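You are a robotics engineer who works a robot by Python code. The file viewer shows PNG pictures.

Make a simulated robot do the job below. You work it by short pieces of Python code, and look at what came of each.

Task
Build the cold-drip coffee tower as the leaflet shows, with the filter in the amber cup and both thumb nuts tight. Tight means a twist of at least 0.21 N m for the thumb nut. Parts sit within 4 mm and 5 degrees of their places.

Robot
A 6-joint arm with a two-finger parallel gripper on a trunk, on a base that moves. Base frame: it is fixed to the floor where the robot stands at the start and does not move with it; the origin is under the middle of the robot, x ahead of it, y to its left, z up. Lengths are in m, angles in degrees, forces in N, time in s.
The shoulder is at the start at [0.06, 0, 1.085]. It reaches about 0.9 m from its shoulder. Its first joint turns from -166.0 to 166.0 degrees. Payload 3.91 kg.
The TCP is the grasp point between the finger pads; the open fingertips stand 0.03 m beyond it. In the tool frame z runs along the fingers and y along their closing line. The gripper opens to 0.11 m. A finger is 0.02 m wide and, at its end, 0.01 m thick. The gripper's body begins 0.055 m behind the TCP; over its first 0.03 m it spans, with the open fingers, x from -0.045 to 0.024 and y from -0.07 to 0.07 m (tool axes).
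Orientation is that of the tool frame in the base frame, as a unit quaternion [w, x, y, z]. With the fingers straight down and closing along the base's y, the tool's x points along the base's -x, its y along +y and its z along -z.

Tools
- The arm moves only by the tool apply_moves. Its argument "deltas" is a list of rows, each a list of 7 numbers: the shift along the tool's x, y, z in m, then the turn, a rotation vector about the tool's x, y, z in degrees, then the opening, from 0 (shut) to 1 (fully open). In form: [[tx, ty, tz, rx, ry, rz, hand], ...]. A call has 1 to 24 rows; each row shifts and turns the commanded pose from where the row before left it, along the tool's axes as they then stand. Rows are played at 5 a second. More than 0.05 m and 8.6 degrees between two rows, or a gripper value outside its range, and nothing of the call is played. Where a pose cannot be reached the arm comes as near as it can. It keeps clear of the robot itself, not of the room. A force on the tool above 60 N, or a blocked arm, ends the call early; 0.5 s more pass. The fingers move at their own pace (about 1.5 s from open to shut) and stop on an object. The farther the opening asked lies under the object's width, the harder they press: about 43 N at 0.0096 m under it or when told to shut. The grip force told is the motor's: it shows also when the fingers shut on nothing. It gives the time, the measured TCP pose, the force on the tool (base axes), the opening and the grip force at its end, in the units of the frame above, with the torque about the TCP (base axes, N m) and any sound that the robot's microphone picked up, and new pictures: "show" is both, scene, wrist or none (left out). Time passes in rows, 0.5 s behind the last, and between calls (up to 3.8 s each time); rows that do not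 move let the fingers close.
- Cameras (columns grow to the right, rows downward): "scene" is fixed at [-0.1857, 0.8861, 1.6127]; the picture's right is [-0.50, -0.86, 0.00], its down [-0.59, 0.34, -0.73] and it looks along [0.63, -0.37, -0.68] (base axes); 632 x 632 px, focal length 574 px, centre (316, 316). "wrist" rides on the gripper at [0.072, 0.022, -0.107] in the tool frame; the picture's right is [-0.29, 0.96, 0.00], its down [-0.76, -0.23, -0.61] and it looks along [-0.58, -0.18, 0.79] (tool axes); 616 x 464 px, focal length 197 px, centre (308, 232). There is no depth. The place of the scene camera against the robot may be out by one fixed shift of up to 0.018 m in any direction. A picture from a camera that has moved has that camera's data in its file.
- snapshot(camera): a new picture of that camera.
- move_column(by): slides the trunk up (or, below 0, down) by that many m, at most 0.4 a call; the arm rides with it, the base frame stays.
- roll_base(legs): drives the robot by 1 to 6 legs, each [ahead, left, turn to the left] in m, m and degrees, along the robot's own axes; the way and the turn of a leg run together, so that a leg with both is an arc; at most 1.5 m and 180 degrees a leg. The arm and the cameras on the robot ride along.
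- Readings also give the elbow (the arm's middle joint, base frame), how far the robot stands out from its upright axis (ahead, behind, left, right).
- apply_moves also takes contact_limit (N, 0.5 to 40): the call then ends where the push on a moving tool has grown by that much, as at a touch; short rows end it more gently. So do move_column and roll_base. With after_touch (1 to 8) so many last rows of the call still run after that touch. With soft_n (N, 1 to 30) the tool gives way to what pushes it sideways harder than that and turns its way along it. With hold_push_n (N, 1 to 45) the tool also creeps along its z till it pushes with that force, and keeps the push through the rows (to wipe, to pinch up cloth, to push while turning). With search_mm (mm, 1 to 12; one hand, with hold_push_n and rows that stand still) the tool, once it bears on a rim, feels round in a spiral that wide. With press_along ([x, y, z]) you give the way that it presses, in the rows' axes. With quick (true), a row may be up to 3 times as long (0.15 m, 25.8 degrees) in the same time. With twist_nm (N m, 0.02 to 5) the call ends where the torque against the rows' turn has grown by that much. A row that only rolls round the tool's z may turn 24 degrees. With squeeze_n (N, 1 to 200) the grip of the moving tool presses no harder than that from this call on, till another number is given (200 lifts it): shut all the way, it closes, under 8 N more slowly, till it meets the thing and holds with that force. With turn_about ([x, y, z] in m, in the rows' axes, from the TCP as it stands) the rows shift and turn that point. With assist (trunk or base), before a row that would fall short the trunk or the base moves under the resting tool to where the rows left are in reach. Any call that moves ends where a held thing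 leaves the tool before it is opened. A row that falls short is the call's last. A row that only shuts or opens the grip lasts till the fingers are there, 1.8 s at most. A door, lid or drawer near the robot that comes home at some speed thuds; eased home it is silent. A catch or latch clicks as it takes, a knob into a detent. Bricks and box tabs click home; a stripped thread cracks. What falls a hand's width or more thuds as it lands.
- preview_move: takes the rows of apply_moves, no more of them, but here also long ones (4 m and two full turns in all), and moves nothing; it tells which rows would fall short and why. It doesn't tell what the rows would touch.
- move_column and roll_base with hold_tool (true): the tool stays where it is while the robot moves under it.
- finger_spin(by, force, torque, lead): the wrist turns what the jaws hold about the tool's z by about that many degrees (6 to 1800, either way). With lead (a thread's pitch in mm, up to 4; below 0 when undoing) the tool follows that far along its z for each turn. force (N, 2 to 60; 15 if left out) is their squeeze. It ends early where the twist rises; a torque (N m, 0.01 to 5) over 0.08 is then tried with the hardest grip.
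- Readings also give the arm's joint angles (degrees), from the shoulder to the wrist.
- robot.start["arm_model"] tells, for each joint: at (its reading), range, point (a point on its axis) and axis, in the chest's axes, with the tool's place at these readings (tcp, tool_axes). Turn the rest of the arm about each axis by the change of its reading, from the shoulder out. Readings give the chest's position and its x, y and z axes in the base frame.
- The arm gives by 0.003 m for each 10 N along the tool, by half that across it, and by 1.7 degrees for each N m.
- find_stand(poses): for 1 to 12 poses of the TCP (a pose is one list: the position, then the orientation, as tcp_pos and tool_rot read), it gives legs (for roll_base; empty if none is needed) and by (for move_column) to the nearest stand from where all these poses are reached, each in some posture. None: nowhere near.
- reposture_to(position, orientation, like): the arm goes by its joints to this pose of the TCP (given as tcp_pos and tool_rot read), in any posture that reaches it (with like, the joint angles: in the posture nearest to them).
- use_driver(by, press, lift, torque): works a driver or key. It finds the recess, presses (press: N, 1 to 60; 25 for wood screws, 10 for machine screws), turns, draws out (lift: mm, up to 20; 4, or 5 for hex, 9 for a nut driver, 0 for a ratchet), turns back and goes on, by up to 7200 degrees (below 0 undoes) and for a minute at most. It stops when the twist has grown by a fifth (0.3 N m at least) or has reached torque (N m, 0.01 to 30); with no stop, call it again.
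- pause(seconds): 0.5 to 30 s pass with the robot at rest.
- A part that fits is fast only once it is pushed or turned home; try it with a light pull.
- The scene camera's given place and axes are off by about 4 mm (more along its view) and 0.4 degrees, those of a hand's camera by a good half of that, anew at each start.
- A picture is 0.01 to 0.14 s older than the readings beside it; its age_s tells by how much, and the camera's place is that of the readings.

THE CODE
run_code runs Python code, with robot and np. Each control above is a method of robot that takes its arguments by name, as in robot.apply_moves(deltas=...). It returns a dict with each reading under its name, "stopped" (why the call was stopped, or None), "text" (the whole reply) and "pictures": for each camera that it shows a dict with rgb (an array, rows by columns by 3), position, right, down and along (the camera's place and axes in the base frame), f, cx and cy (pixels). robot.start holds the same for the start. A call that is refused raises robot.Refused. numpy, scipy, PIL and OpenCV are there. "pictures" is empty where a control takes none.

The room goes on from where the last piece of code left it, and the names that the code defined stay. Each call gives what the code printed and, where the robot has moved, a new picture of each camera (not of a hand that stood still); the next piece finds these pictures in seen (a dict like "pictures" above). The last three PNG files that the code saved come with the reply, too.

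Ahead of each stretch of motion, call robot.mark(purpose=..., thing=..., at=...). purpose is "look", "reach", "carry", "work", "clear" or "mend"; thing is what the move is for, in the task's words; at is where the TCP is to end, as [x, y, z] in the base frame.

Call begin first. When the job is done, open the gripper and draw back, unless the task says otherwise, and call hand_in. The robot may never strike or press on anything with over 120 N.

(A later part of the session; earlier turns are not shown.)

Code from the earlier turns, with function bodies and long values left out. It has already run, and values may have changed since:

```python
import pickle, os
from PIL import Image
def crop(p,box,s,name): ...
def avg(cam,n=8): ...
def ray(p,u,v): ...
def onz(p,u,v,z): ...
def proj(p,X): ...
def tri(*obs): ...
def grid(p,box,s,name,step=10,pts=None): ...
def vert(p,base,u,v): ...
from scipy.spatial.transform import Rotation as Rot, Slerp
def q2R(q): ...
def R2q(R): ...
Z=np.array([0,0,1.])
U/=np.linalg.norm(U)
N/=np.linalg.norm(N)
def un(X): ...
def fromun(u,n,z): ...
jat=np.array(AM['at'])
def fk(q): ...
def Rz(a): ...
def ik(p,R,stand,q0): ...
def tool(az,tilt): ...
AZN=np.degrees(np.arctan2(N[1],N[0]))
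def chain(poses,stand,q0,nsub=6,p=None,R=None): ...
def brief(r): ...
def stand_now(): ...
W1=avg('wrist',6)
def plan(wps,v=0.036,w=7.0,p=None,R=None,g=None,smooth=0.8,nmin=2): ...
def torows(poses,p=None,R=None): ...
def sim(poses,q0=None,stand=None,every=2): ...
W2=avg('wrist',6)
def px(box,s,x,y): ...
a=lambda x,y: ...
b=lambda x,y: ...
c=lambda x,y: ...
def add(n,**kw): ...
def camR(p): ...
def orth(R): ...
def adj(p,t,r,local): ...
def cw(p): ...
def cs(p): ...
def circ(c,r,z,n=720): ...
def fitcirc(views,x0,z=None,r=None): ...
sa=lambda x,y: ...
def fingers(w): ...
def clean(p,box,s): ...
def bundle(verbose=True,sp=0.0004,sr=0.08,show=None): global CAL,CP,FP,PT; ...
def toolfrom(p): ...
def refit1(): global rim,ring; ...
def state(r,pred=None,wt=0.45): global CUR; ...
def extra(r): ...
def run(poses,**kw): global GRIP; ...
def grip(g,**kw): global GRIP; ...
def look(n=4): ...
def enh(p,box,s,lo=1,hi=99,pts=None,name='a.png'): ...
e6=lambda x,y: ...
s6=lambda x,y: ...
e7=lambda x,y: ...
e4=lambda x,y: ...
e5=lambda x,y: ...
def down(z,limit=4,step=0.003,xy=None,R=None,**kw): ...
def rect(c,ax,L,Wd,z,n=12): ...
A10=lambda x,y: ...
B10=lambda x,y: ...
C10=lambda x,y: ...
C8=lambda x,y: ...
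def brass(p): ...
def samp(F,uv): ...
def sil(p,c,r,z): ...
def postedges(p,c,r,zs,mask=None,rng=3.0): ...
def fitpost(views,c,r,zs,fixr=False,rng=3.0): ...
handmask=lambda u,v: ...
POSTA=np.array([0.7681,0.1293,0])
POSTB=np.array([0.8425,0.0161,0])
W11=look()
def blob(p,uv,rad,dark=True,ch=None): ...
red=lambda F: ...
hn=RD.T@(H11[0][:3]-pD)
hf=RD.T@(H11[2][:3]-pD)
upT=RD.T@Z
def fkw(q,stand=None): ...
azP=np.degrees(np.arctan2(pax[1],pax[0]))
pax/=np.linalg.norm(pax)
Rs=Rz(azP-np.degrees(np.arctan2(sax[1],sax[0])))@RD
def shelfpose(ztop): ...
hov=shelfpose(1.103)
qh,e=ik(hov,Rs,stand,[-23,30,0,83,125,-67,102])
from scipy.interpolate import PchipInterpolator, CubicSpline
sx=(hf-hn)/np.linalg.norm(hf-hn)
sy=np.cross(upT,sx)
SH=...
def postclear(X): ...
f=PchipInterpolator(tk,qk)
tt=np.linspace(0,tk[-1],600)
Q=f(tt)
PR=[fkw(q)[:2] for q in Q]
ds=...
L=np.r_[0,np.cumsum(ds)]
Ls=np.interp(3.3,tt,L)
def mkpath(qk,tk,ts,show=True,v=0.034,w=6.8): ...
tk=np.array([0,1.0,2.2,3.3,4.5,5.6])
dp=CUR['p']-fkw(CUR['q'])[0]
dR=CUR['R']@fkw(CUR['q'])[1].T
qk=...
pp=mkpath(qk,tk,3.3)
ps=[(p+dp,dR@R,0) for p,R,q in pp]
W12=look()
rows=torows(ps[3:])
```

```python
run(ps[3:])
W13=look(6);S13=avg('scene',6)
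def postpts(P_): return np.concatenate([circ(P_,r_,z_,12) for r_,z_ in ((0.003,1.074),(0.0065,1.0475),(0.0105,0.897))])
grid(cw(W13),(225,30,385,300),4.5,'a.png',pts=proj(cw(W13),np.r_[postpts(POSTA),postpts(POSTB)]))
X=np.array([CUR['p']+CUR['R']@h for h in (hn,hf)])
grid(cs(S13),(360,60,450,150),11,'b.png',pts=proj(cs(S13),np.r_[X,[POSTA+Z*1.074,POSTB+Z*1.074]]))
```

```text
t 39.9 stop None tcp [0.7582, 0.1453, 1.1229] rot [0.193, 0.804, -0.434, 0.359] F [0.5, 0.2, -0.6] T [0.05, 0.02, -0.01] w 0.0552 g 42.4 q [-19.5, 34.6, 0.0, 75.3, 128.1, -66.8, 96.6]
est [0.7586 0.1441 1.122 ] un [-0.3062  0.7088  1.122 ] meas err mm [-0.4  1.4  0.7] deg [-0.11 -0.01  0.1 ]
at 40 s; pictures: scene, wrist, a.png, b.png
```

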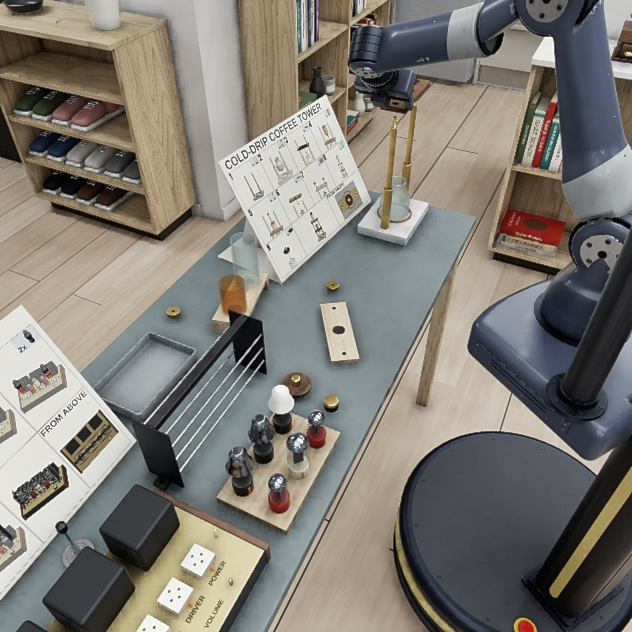

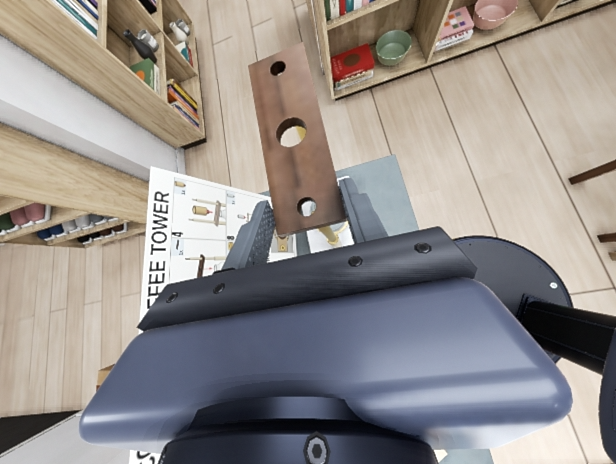

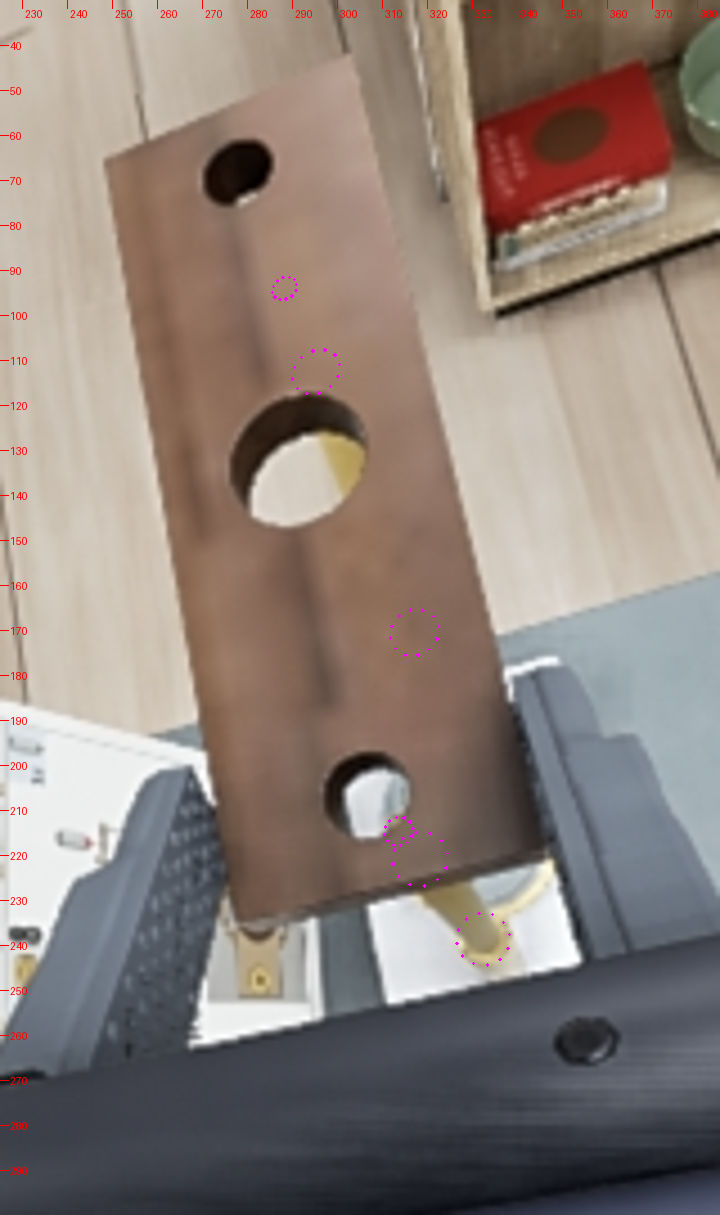

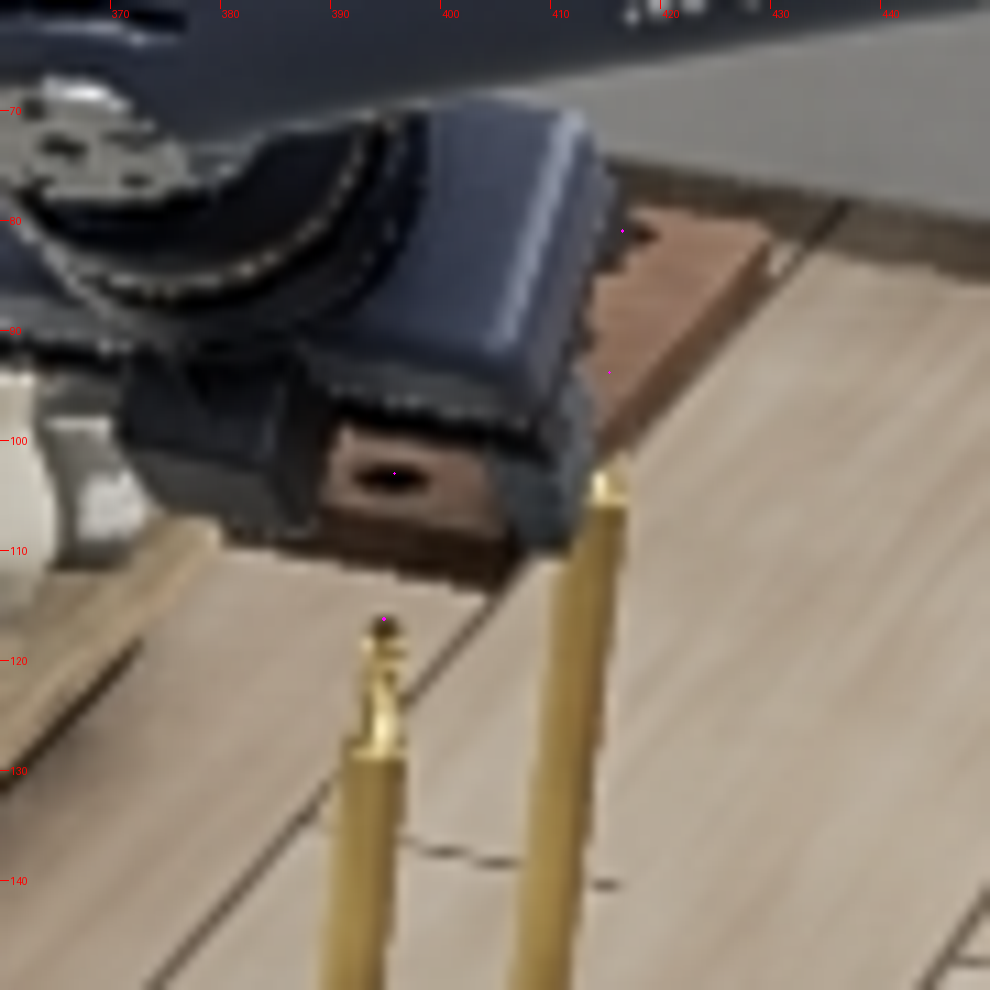

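```python
r=down(shelfpose(1.0615)[2],4,step=0.005,xy=hov,R=Rs)
W14=look(8);S14=avg('scene',6)
c14=cw(W14)
def two(p,boxes,s,name,pts=None):
    ims=[]
    for i,bx in enumerate(boxes):
        grid(p,bx,s,'_t.png',pts=pts,step=5);ims.append(Image.open('_t.png').copy())
    im=Image.new('RGB',(sum(i.width for i in ims),max(i.height for i in ims)));x=0
    for i in ims: im.paste(i,(x,0));x+=i.width
    im.save(name);os.remove('_t.png')
def studpts(P_): return np.concatenate([circ(P_,r_,z_,10) for r_,z_ in ((0.003,1.074),(0.0065,1.0475))])
two(c14,[(257,42,297,92),(287,183,327,233)],16,'a.png')
two(c14,[(257,42,297,92),(287,183,327,233)],16,'b.png',pts=proj(c14,np.r_[studpts(POSTA),studpts(POSTB)]))
```

```text
t 42.0 stop None tcp [0.7587, 0.1424, 1.0782] rot [0.193, 0.804, -0.433, 0.359] F [-0.5, -0.1, -1.0] T [0.04, 0.01, 0.04] w 0.0552 g 43.0 q [-19.4, 37.7, 0.0, 78.5, 125.7, -62.9, 102.1]
est [0.7589 0.1433 1.079 ] un [-0.307   0.7087  1.079 ] meas err mm [ 0.2 -0.  -2.1] deg [-0.12  0.06  0.14]
at 42 s; pictures: scene, wrist, a.png, b.png
```

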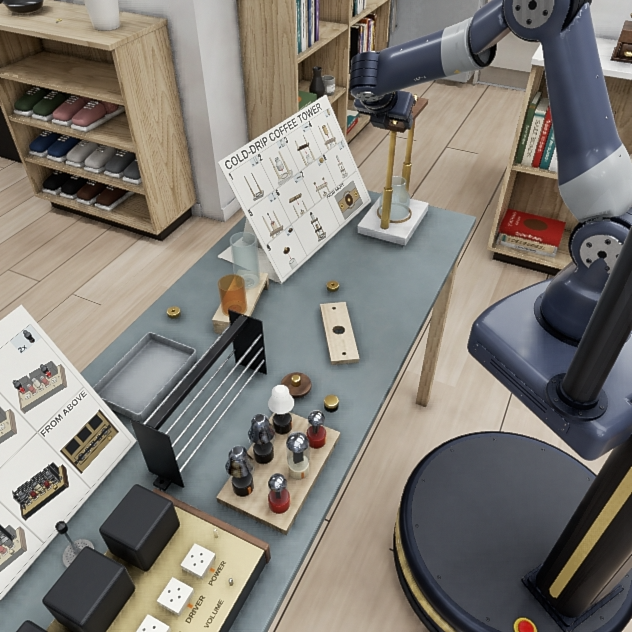

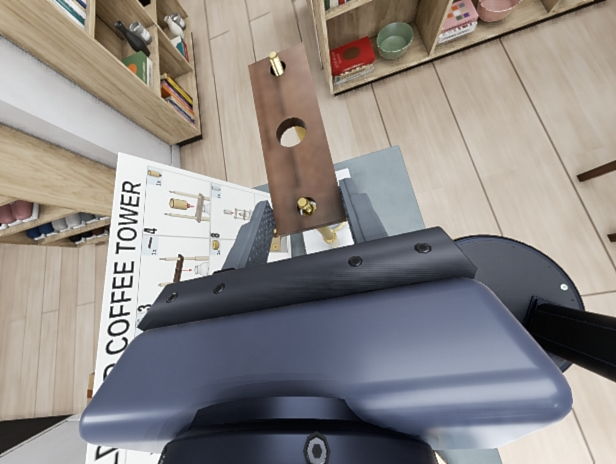

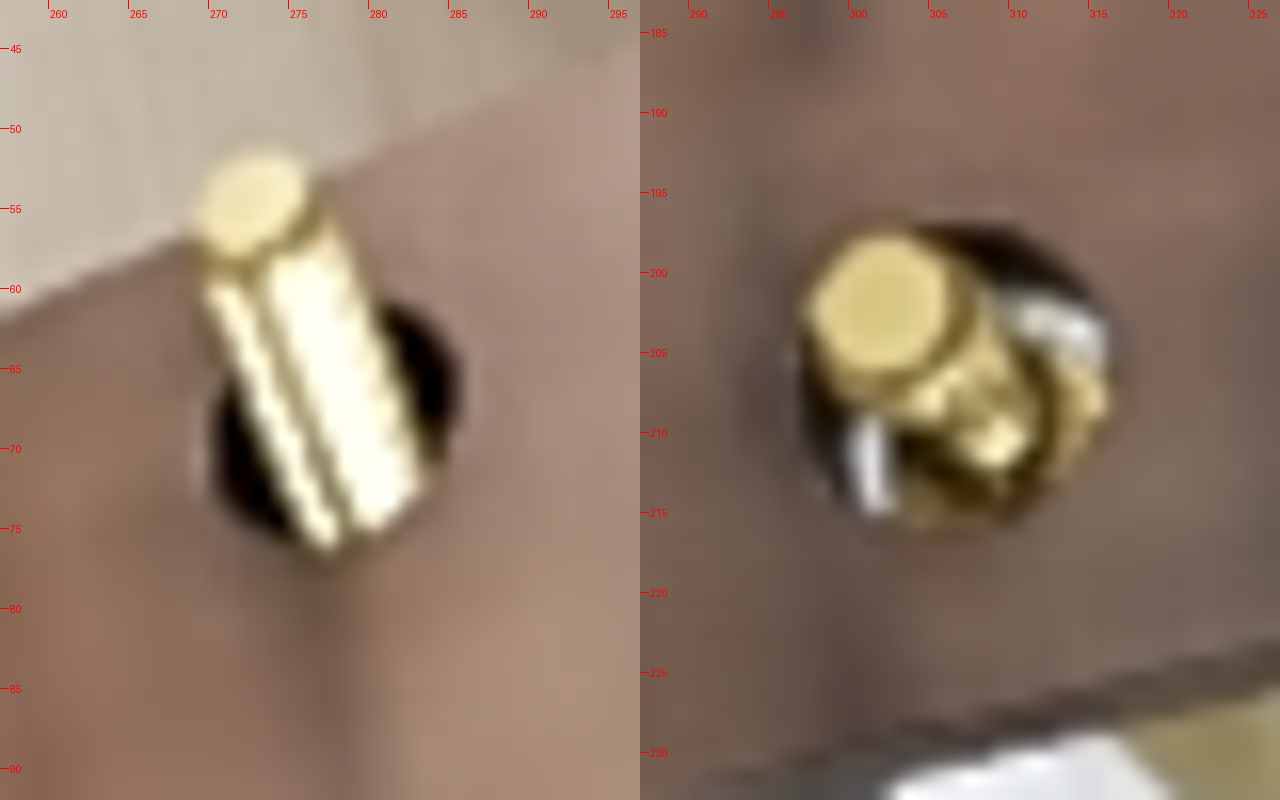

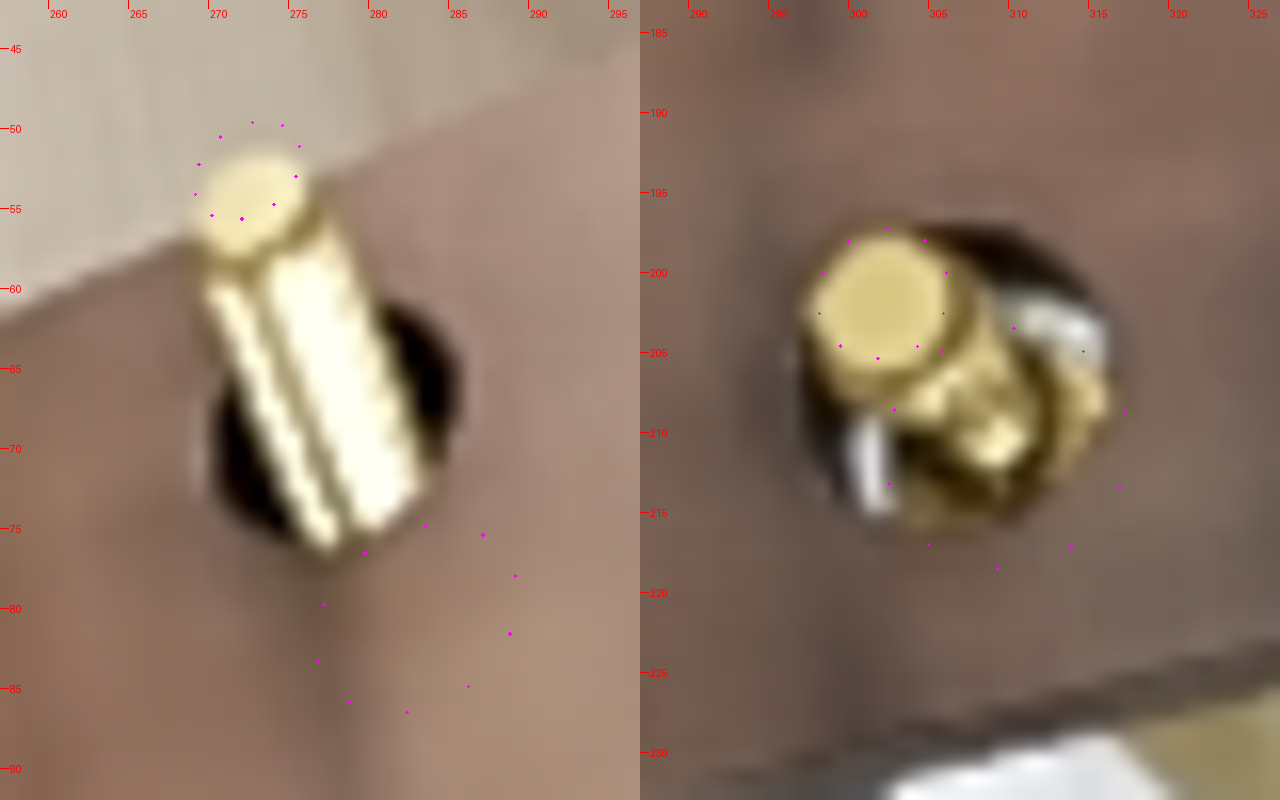

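```python
X=np.array([CUR['p']+CUR['R']@h for h in (hn,hf)]);print('holes',[un(x) for x in X],proj(c14,X))
for z in (1.070,1.072,1.074):
    A_,B_=onz(c14,302.2,201.8,z),onz(c14,272.9,54.7,z);print(z,np.linalg.norm(A_-B_).round(4),un(A_),un(B_),(un(A_)-un(X[0]))[:2]*1000,(un(B_)-un(X[1]))[:2]*1000)
print(tri((c14,302.2,201.8),(CP['S'],395,116.8)),tri((c14,272.9,54.7),(CP['S'],415.4,94.8)))
```

```text
holes [array([-0.3238,  0.7085,  1.0604]), array([-0.4594,  0.707 ,  1.0605])] [[306.3122 206.695 ]
 [277.7049  67.911 ]]
1.07 0.1377 [-0.325   0.7092  1.07  ] [-0.4626  0.7072  1.07  ] [-1.1341  0.6561] [-3.1848  0.2047]
1.072 0.1356 [-0.3242  0.7088  1.072 ] [-0.4598  0.7068  1.072 ] [-0.3746  0.3016] [-0.3817 -0.1199]
1.074 0.1336 [-0.3234  0.7085  1.074 ] [-0.457   0.7065  1.074 ] [ 0.3849 -0.0528] [ 2.4213 -0.4444]
(array([0.7682, 0.1292, 1.0728]), array([0.0003, 0.0003])) (array([0.8441, 0.0145, 1.0708]), array([0., 0.]))
at 42 s; pictures: none, as the robot has not moved
```

```python
xy=CUR['p']-0.00037*U+0.00012*N
r=down(shelfpose(0.9025)[2],5,step=0.0072,xy=xy)
X=np.array([CUR['p']+CUR['R']@h for h in (hn,hf)]);print('holes',[un(x) for x in X])
W15=look(6);S15=avg('scene',6)
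grid(cw(W15),(200,0,400,260),4.5,'a.png')
grid(cs(S15),(340,85,450,250),7,'b.png')
```

```text
t 49.0 stop stopped in row 22: the force on the tool changed by as much as was asked; the commanded pose now lies on the row's line, as far along as the tool got tcp [0.7595, 0.1442, 0.9283] rot [0.194, 0.803, -0.434, 0.359] F [-1.3, -0.3, -0.8] T [0.02, 0.05, -0.05] w 0.0552 g 42.8 q [-19.5, 53.3, 0.0, 82.1, 115.3, -53.1, 121.8]
  > stopped in row 22: the force on the tool changed by as much as was asked; the commanded pose now lies on the row's line, as far along as the tool got
est [0.7591 0.1438 0.9279] un [-0.3067  0.709   0.9279] meas err mm [-0.2  0.7  6.8] deg [-0.17  0.05  0.  ]
holes [array([-0.3236,  0.7088,  0.9093]), array([-0.4592,  0.7073,  0.9098])]
at 49 s; pictures: scene, wrist, a.png, b.png
```

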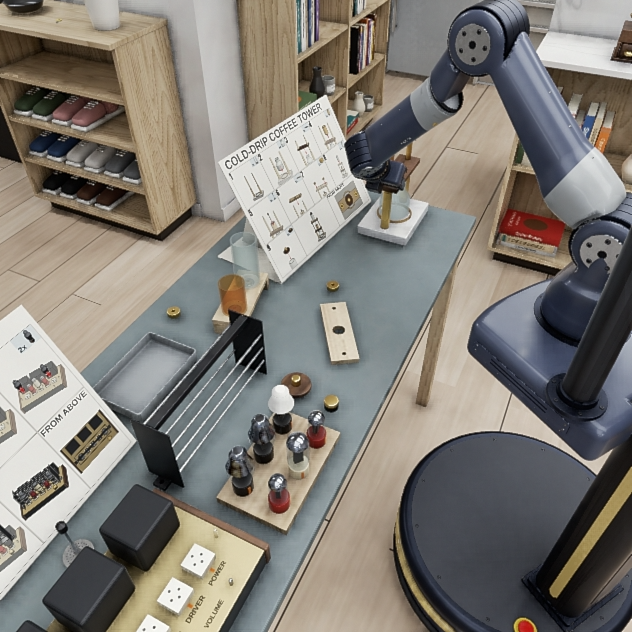

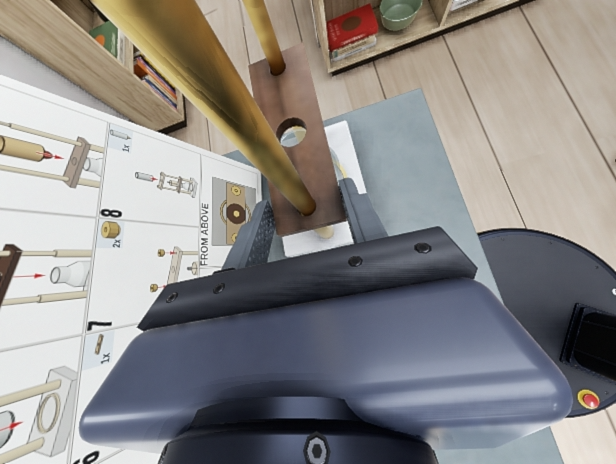

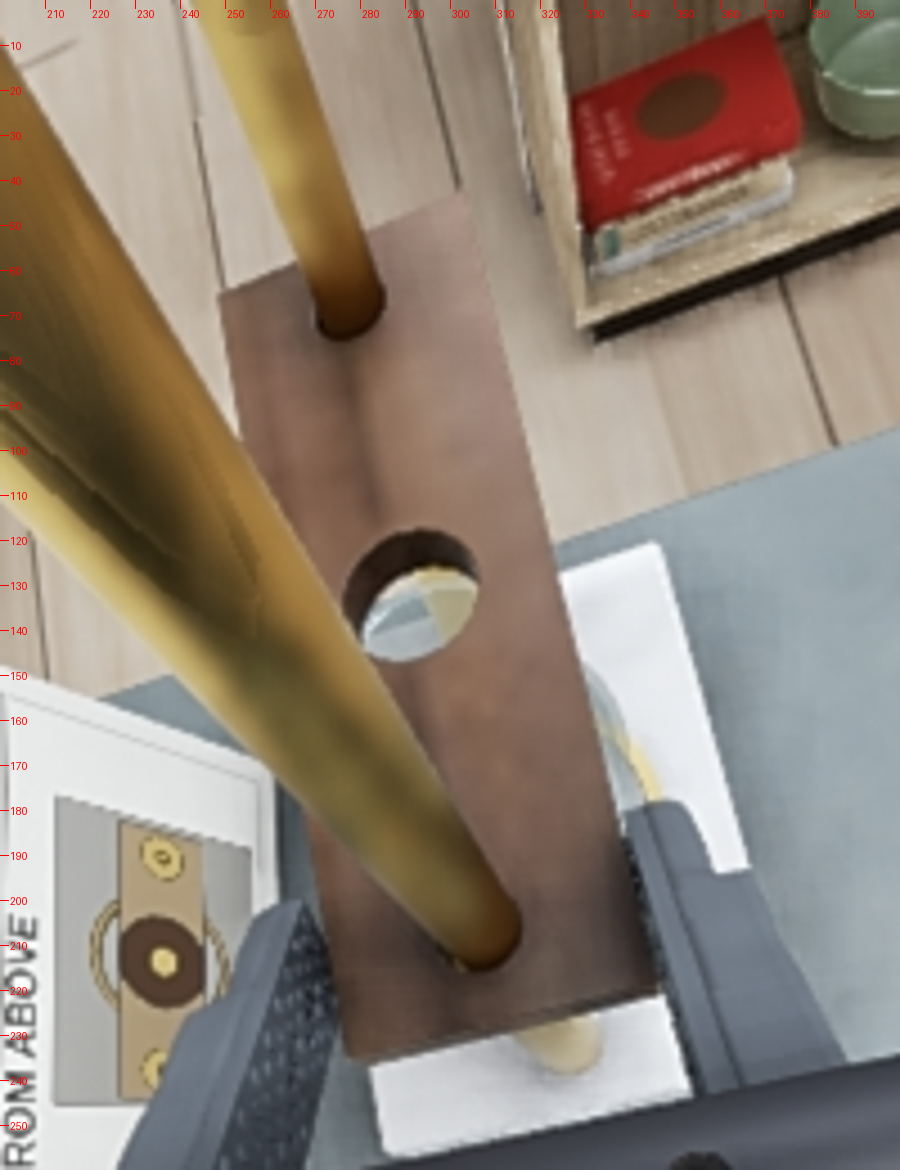

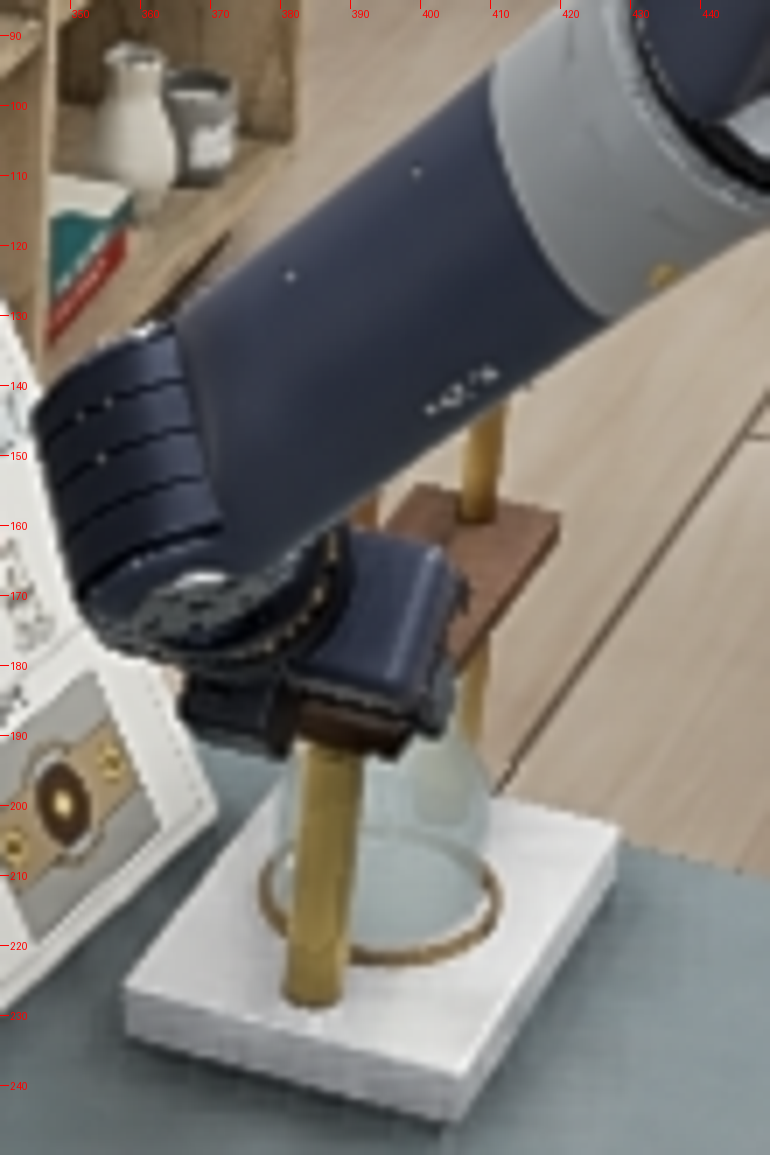

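```python
grid(W12,(0,0,200,145),6.5,'a.png')
grid(W1,(480,20,616,220),6,'b.png')
grid(W2,(20,100,160,205),9,'c.png')
```

```text
at 49 s; pictures: a.png, b.png, c.png
```

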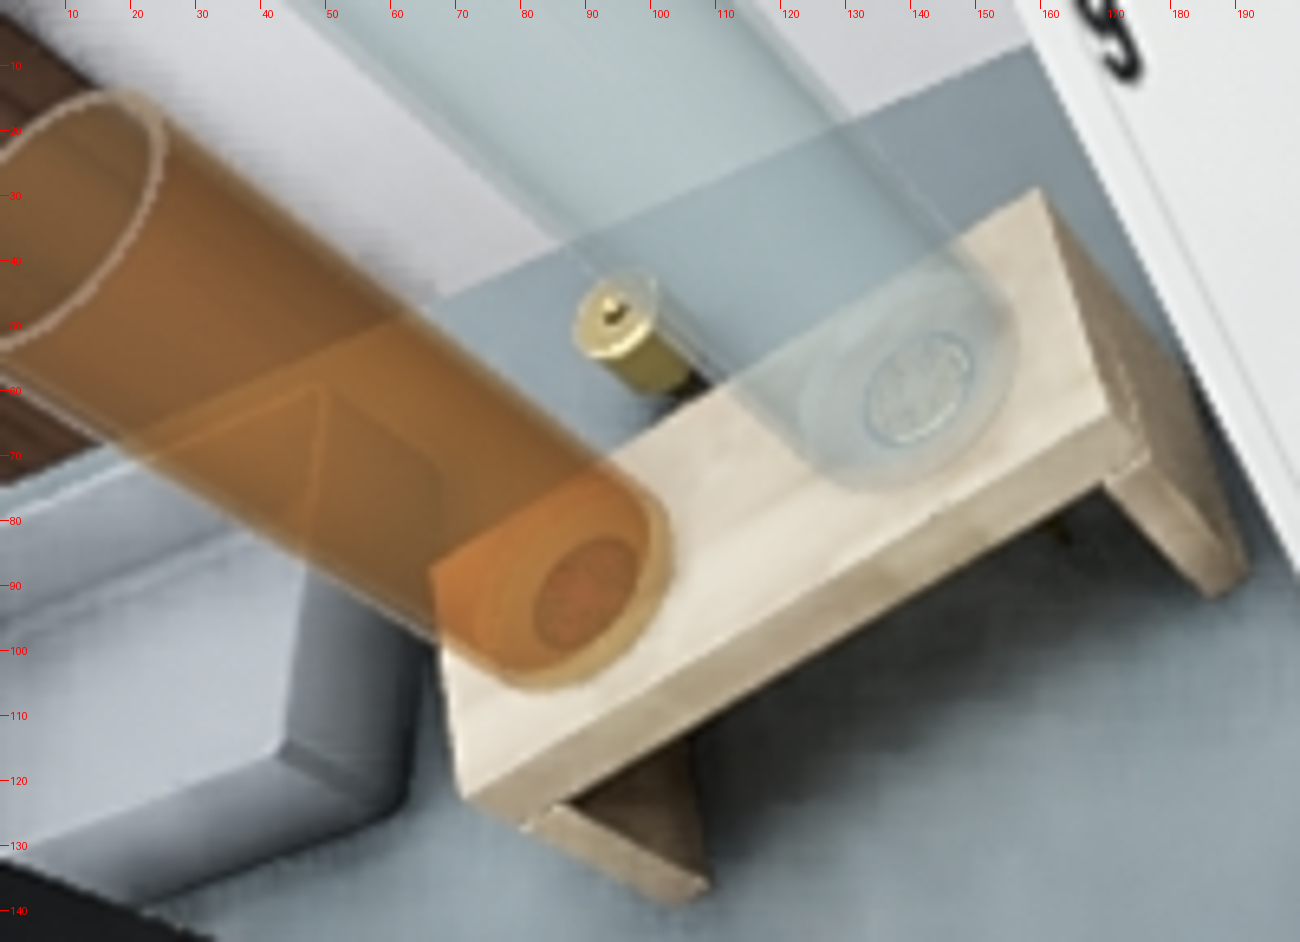

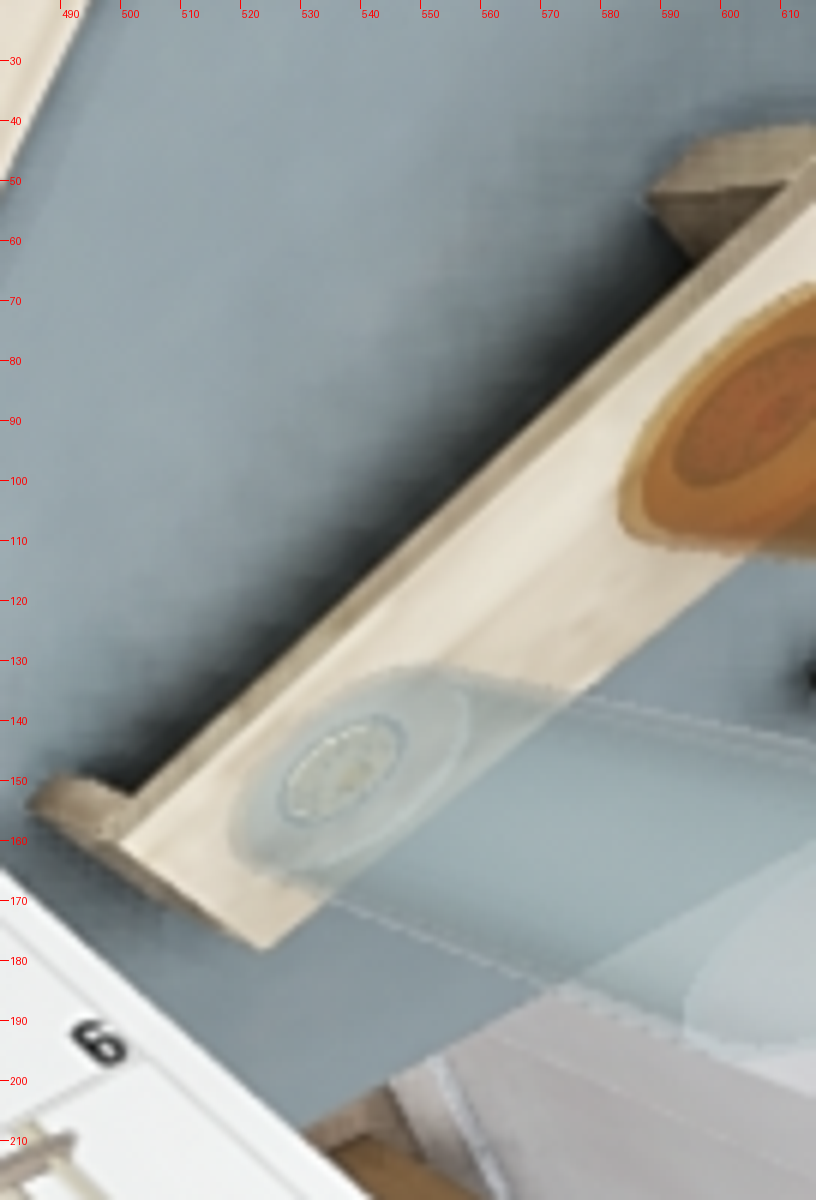

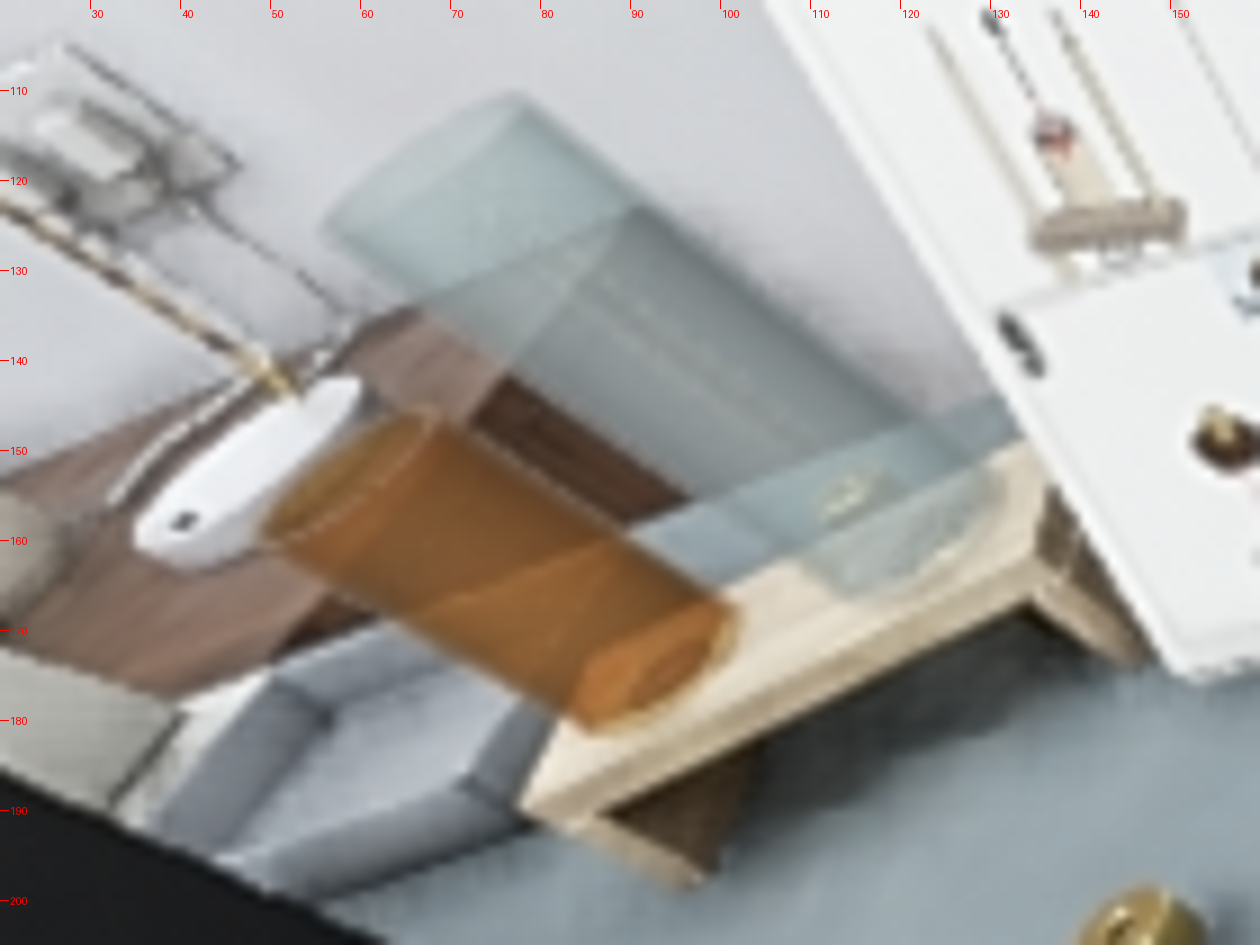

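```python
c12=cw(W12);f12=lambda x,y:(x/6.5,y/6.5);g1=lambda x,y:px((480,20),6,x,y);g2=lambda x,y:px((20,100),9,x,y);sb=lambda x,y:px((200,220),9,x,y)
SS=CP['S']
am=fitcirc([(c12,[f12(*q) for q in [(0,158),(60,108),(120,93),(155,120),(155,180),(115,260),(55,322),(0,346)]]),(SS,[sb(*q) for q in [(165,570),(200,512),(290,490),(370,512),(400,560),(365,612),(285,638),(200,620)]]),(CP['W2'],[g2(*q) for q in [(430,420),(400,465),(340,510),(275,538)]])],[0.66,0.59,0.88,0.026])
amb=tri((c12,*f12(587,594)),(SS,235,309.2),(CP['W1'],*g1(775,412)));print('amber bottom',amb,un(amb[0]))
glb=tri((c12,*f12(918,389)),(SS,248.5,282.3),(CP['W1'],*g1(343,769)));print('glass bottom',glb,un(glb[0]))
gl=fitcirc([(SS,[sb(*q) for q in [(275,180),(310,130),(395,110),(475,125),(505,170),(470,220),(385,240),(305,222)]]),(CP['W2'],[g2(*q) for q in [(330,222),(400,148),(500,97),(530,110)]])],[0.72,0.53,0.92,0.026])
n2=tri((c12,*f12(614,315)),(SS,173.3,310.7));print('nut2',n2,un(n2[0]))
print('rack corners',[un(tri(*o)[0]) for o in [((c12,*f12(1107,410)),(CP['W1'],*g1(120,843)),(SS,268,273.3)),((c12,*f12(1040,186)),(CP['W1'],*g1(264,950))),((c12,*f12(429,572)),(SS,211.8,319.7))]])
# leaflet plane
LB=PT['lf'];nrm=np.cross(PT['fa']-LB,PT['lidpic']-LB);nrm/=np.linalg.norm(nrm)
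def onplane(p,u,v,X0,n): o,d=ray(p,u,v);return o+d*((X0-o)@n)/(d@n)
LC=np.array([onplane(SS,u,v,LB,nrm) for u,v in [(218.3,162.3),(326.5,94.8),(371.3,200.8),(281.8,283.5)]]);print([un(x) for x in LC])
```

```text
circle [0.6767 0.5819 0.8639 0.0267] un [0.1022 0.8867 0.8639] rms 5.4
amber bottom (array([0.6663, 0.5862, 0.8005]), array([0.0013, 0.0006, 0.0018])) [0.1116 0.8804 0.8005]
glass bottom (array([0.7309, 0.5234, 0.8002]), array([0.0003, 0.0003, 0.0002])) [0.0233 0.8987 0.8002]
circle [0.7336 0.5232 0.9139 0.0263] un [0.0217 0.9008 0.9139] rms 0.21
nut2 (array([0.7546, 0.6925, 0.7751]), array([0.0009, 0.0009])) [0.15   1.0131 0.7751]
rack corners [array([-0.0226,  0.8746,  0.7997]), array([-0.0079,  0.942 ,  0.7996]), array([0.1591, 0.9058, 0.7995])]
[array([-0.0583,  0.9968,  1.0281]), array([-0.4724,  0.9395,  1.0278]), array([-0.4588,  0.796 ,  0.7649]), array([-0.0426,  0.8527,  0.7637])]
at 49 s; pictures: none, as the robot has not moved
```

```python
pa=[sb(*q) for q in [(165,570),(200,512),(290,490),(370,512),(400,560),(365,612),(285,638),(200,620)]]
print(vert(SS,amb[0],231.3,282.5))
for v in [(c12,[f12(*q) for q in [(0,158),(60,108),(120,93),(155,120),(155,180),(115,260),(55,322),(0,346)]]),(SS,pa),(CP['W2'],[g2(*q) for q in [(430,420),(400,465),(340,510),(275,538)]])]:
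    for z in (0.872,0.876,0.88): am=fitcirc([v],[0.666,0.586,z,0.026],z=z)
# hand model (tool axes)
def boxpts(x,y,z,n=(5,7,3)): return np.stack(np.meshgrid(np.linspace(*x,n[0]),np.linspace(*y,n[1]),np.linspace(*z,n[2])),-1).reshape(-1,3)
def handpts(w):
    P=[boxpts((-0.045,0.024),(-0.07,0.07),(-0.085,-0.055),(8,15,3)),boxpts((-0.045,0.035),(-0.07,0.07),(-0.115,-0.085),(8,15,2)),boxpts((0.058,0.103),(0.005,0.045),(-0.14,-0.098),(5,5,3)),boxpts((-0.045,0.045),(-0.045,0.045),(-0.25,-0.115),(5,5,6))]
    for s in(-1,1):
        P+=[boxpts((-.01,.01),(s*w/2,s*(w/2+0.011)),(0.008,0.03),(3,2,3)),boxpts((-.011,.011),(s*w/2,s*(w/2+0.018)),(-0.055,0.008),(3,2,6))]
    return np.concatenate(P)
def dcyl(X,c,r,z0,z1): return np.hypot(np.maximum(np.linalg.norm(X[:,:2]-c[:2],axis=1)-r,0),np.maximum(np.maximum(X[:,2]-z1,z0-X[:,2]),0)).min()
def dbox(X,o,ax,lo,hi):
    Y=(X-o)@np.array(ax).T;return np.linalg.norm(np.maximum(np.maximum(Y-hi,np.array(lo)-Y),0),axis=1).min()
l1=(LC[2]-LC[3]);L1_=np.linalg.norm(l1);l1/=L1_;l2=LC[0]-LC[3];l2-=l1*(l2@l1);L2_=np.linalg.norm(l2);l2/=L2_
O0=np.zeros(3);TC=(POSTA+POSTB)/2
OBST=dict(postA=lambda X:min(dcyl(X,POSTA,0.007,0.78,1.048),dcyl(X,POSTA,0.004,1.0,1.073)),postB=lambda X:min(dcyl(X,POSTB,0.007,0.78,1.048),dcyl(X,POSTB,0.004,1.0,1.073)),
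 leaflet=lambda X:dbox(X,LC[3],[l1,l2,np.cross(l1,l2)],[0,0,-0.003],[L1_,L2_,0.003]),glass=lambda X:dcyl(X,glb[0],0.028,0.8,0.916),
 cage=lambda X:dbox(X,O0,[U,N,Z],[0.19,0.74,0.76],[0.50,0.85,0.91]),amber=lambda X:dcyl(X,amb[0],0.028,0.8,0.878),
 shelf=lambda X:dbox(X,TC,[pax,np.cross(Z,pax),Z],[-.085,-.028,0.897],[.085,.028,0.908]),table=lambda X:dbox(X,O0,[U,N,Z],[-0.53,0.52,0.7],[1.2,1.09,0.761]))
def clear(poses,held=None,skip=()):
    best={}
    for i,(p,R,g) in enumerate(poses):
        X=handpts(max(g,0.0) if held is None else held[1])
        if held is not None: X=np.r_[X,held[0]]
        X=p+X@R.T
        for k,f in OBST.items():
            if k in skip: continue
            d=f(X)
            if k not in best or d<best[k][0]: best[k]=(round(float(d),3),i)
    print({k:v for k,v in best.items() if v[0]<0.08})
```

```text
[0.6661 0.5857 0.8724]
circle [0.6655 0.5837 0.872  0.0256] un [0.1099 0.8784 0.872 ] rms 0.18
circle [0.6623 0.5679 0.876  0.0246] un [0.0986 0.8669 0.876 ] rms 0.18
circle [0.6592 0.5521 0.88   0.0237] un [0.0874 0.8554 0.88  ] rms 0.18
circle [0.6666 0.5854 0.872  0.026 ] un [0.1108 0.8802 0.872 ] rms 0.2
circle [0.6619 0.5871 0.876  0.0258] un [0.1148 0.8773 0.876 ] rms 0.2
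circle [0.6573 0.5887 0.88   0.0257] un [0.1187 0.8744 0.88  ] rms 0.2
circle [0.6664 0.5795 0.872  0.0229] un [0.106  0.8767 0.872 ] rms 0.06
circle [0.6651 0.5583 0.876  0.0222] un [0.0891 0.8638 0.876 ] rms 0.06
circle [0.6639 0.5371 0.88   0.0216] un [0.0723 0.8508 0.88  ] rms 0.06
at 49 s; pictures: none, as the robot has not moved
```

```python
AMB=np.array([0.6662,0.5856,0.8718]);stand=stand_now()
Ra=tool(AZN+80,0)
preA=AMB+Z*0.085
qa,e=ik(preA,Ra,stand,[-50,60,0,45,0,75,100]);print(qa,e)
print(ik(AMB+Z*0.01,Ra,stand,qa)); print(ik(TC+Z*1.075,tool(azP+180,0),stand,jat),ik(TC+Z*0.99,tool(azP+180,0),stand,jat))
p1=CUR['p']+U*0.05+Z*0.035;q1,e=ik(p1,CUR['R'],stand,CUR['q']);print(q1)
qk=np.array([CUR['q'],q1,[-31,37,0,91,100,-32,118],[-37,27,0,95,70,0,114],[-44,34,0,75,32,38,110],qa+np.array([0.5,-7,0,5,3,-1,0]),qa])
tk=np.array([0,0.6,1.6,2.8,4.0,5.2,5.7])
pp=mkpath(qk,tk,2.8,w=8.0,v=0.04)
dp=CUR['p']-fkw(CUR['q'])[0];dR=CUR['R']@fkw(CUR['q'])[1].T;print(dp,Rot.from_matrix(dR).as_rotvec(degrees=True))
n=len(pp);ps=[]
for i,(p,R,q) in enumerate(pp):
    s=1-i/(n-1);ps.append((p+dp*s,Rot.from_rotvec(Rot.from_matrix(dR).as_rotvec()*s).as_matrix()@R,0.074));print(i,q.round(0),un(p).round(3))
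clear(ps)
rows=np.array(torows(ps));print(len(rows),np.linalg.norm(rows[:,:3],axis=1).max(),np.linalg.norm(rows[:,3:6],axis=1).max())
print(robot.preview_move(deltas=rows.tolist()[:24])['text'])
```

```text
[-46.593   69.4066   0.      28.9775   0.0022  81.6702 112.5694] 1.2579119674303508e-12
(array([-46.5932,  74.853 ,   0.    ,  31.1802,   0.0022,  74.0211, 112.5693]), np.float64(3.226499028239972e-07))
(array([ 3.3783, 50.0667,  0.    , 45.2115, -0.0357, 84.7598, 53.406 ]), np.float64(1.0026480404755599e-07)) (array([ 3.3835, 54.3945,  0.    , 52.3355, -0.0371, 73.3079, 53.4083]), np.float64(9.01667769988469e-08))
[-25.4032  48.3224   0.      84.1715 119.866  -58.4067 120.7791]
[ 0.0001  0.0006 -0.0008] [-0.2285  0.2324  0.0305]
0 [-21.  52.   0.  82. 117. -55. 122.] [-0.296  0.706  0.935]
1 [-24.  50.   0.  83. 119. -58. 121.] [-0.271  0.706  0.951]
2 [-27.  46.   0.  85. 119. -57. 120.] [-0.246  0.718  0.975]
3 [-28.  44.   0.  87. 115. -52. 120.] [-0.233  0.737  0.991]
4 [-29.  42.   0.  88. 111. -47. 119.] [-0.219  0.755  1.004]
5 [-30.  40.   0.  89. 107. -41. 119.] [-0.204  0.772  1.017]
6 [-30.  38.   0.  90. 103. -36. 118.] [-0.185  0.787  1.03 ]
7 [-31.  37.   0.  91.  99. -31. 118.] [-0.164  0.801  1.044]
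8 [-32.  35.   0.  92.  95. -26. 117.] [-0.141  0.811  1.06 ]
9 [-33.  33.   0.  93.  91. -21. 117.] [-0.116  0.818  1.076]
10 [-34.  31.   0.  94.  86. -17. 116.] [-0.091  0.822  1.091]
11 [-35.  29.   0.  94.  82. -12. 115.] [-0.066  0.824  1.103]
12 [-36.  28.   0.  95.  77.  -7. 115.] [-0.04   0.823  1.11 ]
13 [-37.  27.   0.  95.  72.  -2. 114.] [-0.015  0.82   1.112]
14 [-37.  27.   0.  95.  68.   2. 114.] [0.011 0.816 1.108]
15 [-38.  27.   0.  94.  63.   7. 113.] [0.034 0.815 1.107]
16 [-39.  28.   0.  92.  58.  11. 112.] [0.057 0.815 1.107]
17 [-40.  29.   0.  90.  53.  16. 112.] [0.079 0.816 1.109]
18 [-41.  30.   0.  87.  48.  21. 111.] [0.098 0.817 1.111]
19 [-42.  31.   0.  83.  43.  26. 111.] [0.115 0.819 1.112]
20 [-43.  32.   0.  80.  38.  31. 110.] [0.129 0.82  1.113]
21 [-44.  34.   0.  75.  32.  38. 110.] [0.138 0.821 1.112]
22 [-44.  37.   0.  70.  27.  45. 110.] [0.142 0.825 1.106]
23 [-45.  40.   0.  63.  22.  53. 111.] [0.143 0.832 1.094]
24 [-45.  45.   0.  56.  16.  61. 111.] [0.138 0.841 1.079]
25 [-45.  51.   0.  48.  11.  69. 112.] [0.131 0.851 1.06 ]
26 [-46.  57.   0.  39.   6.  77. 112.] [0.12  0.862 1.034]
27 [-46.  64.   0.  33.   2.  81. 113.] [0.113 0.874 0.998]
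28 [-46.  68.   0.  30.   0.  82. 113.] [0.111 0.88  0.97 ]
29 [-47.  69.   0.  29.   0.  82. 113.] [0.111 0.88  0.957]
{'postA': (0.026, 0), 'glass': (0.047, 29), 'cage': (0.063, 29), 'amber': (0.05, 29), 'shelf': (0.006, 0)}
30 0.038252473758048286 7.995630490991307
every row is in reach
at 49 s; pictures: scene, wrist
```

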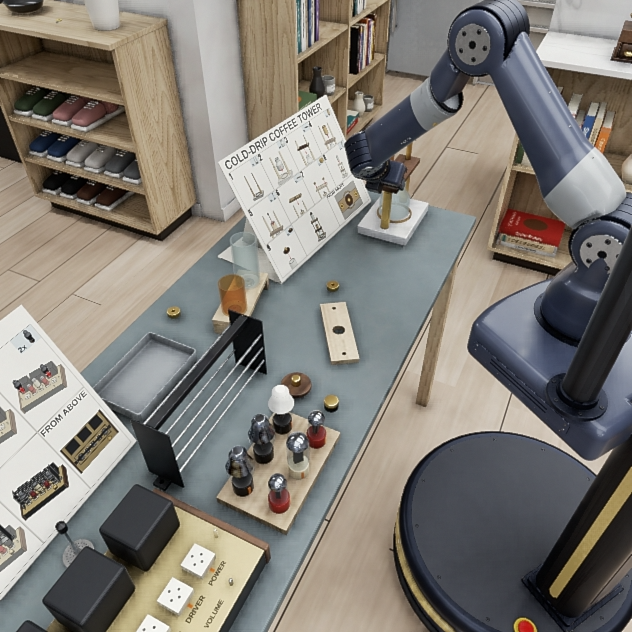

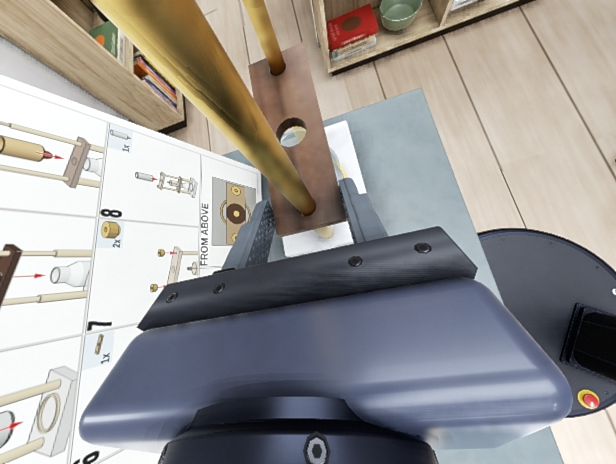

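```python
robot.mark(purpose='clear',thing='dark shelf',at=p1.tolist())
grip(0.074)
qk[0]=CUR['q']
pp=mkpath(qk,tk,2.8,w=10.6,v=0.05)
dp=CUR['p']-fkw(CUR['q'])[0];dR=CUR['R']@fkw(CUR['q'])[1].T
n=len(pp);ps=[]
for i,(p,R,q) in enumerate(pp):
    s=1-i/(n-1);ps.append((p+dp*s,Rot.from_rotvec(Rot.from_matrix(dR).as_rotvec()*s).as_matrix()@R,0.074))
print(n,[un(p[0]).round(3) for p in ps[:3]]);clear(ps)
assert n<=24
t=robot.preview_move(deltas=torows(ps))['text'];print(t);assert 'every row is in reach' in t
robot.mark(purpose='reach',thing='amber cup',at=(AMB+Z*0.01).tolist())
run(ps,quick=True)
W16=look(6);S16=avg('scene',6)
grid(cw(W16),(200,60,420,270),5.5,'a.png',pts=proj(cw(W16),np.r_[circ(AMB,0.026,AMB[2],24),circ(AMB,0.013,0.8005,12)]))
grid(cs(S16),(340,85,450,250),7,'b.png',pts=proj(cs(S16),rect(TC,pax,0.169,0.055,0.9075)))
```

```text
t 49.9 stop None tcp [0.759, 0.1446, 0.9282] rot [0.194, 0.804, -0.434, 0.359] F [0.4, -0.3, -0.4] T [0.01, 0.05, 0.04] w 0.0742 g 0.1 q [-19.6, 53.3, 0.0, 82.0, 115.4, -53.3, 121.7]
  > mean force: [0.13, -0.33, -0.09]
est [0.7593 0.1444 0.9282]
24 [array([-0.292,  0.706,  0.936]), array([-0.263,  0.708,  0.956]), array([-0.238,  0.728,  0.983])]
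{'postA': (0.026, 0), 'glass': (0.047, 23), 'cage': (0.063, 23), 'amber': (0.05, 23), 'shelf': (0.005, 0)}
every row is in reach
t 55.1 stop None tcp [0.6683, 0.5848, 0.9605] rot [0.0, 0.546, 0.838, 0.001] F [-0.3, 0.8, 0.2] T [0.04, 0.0, -0.02] w 0.0742 g 0.1 q [-46.3, 68.8, 0.0, 29.7, 0.0, 81.3, 112.5]
est [0.6685 0.5846 0.9598] un [0.1091 0.8813 0.9598] meas err mm [ 2.2 -1.1  2.9] deg [ 0.11 -0.1  -0.21]
at 55 s; pictures: scene, wrist, a.png, b.png
```

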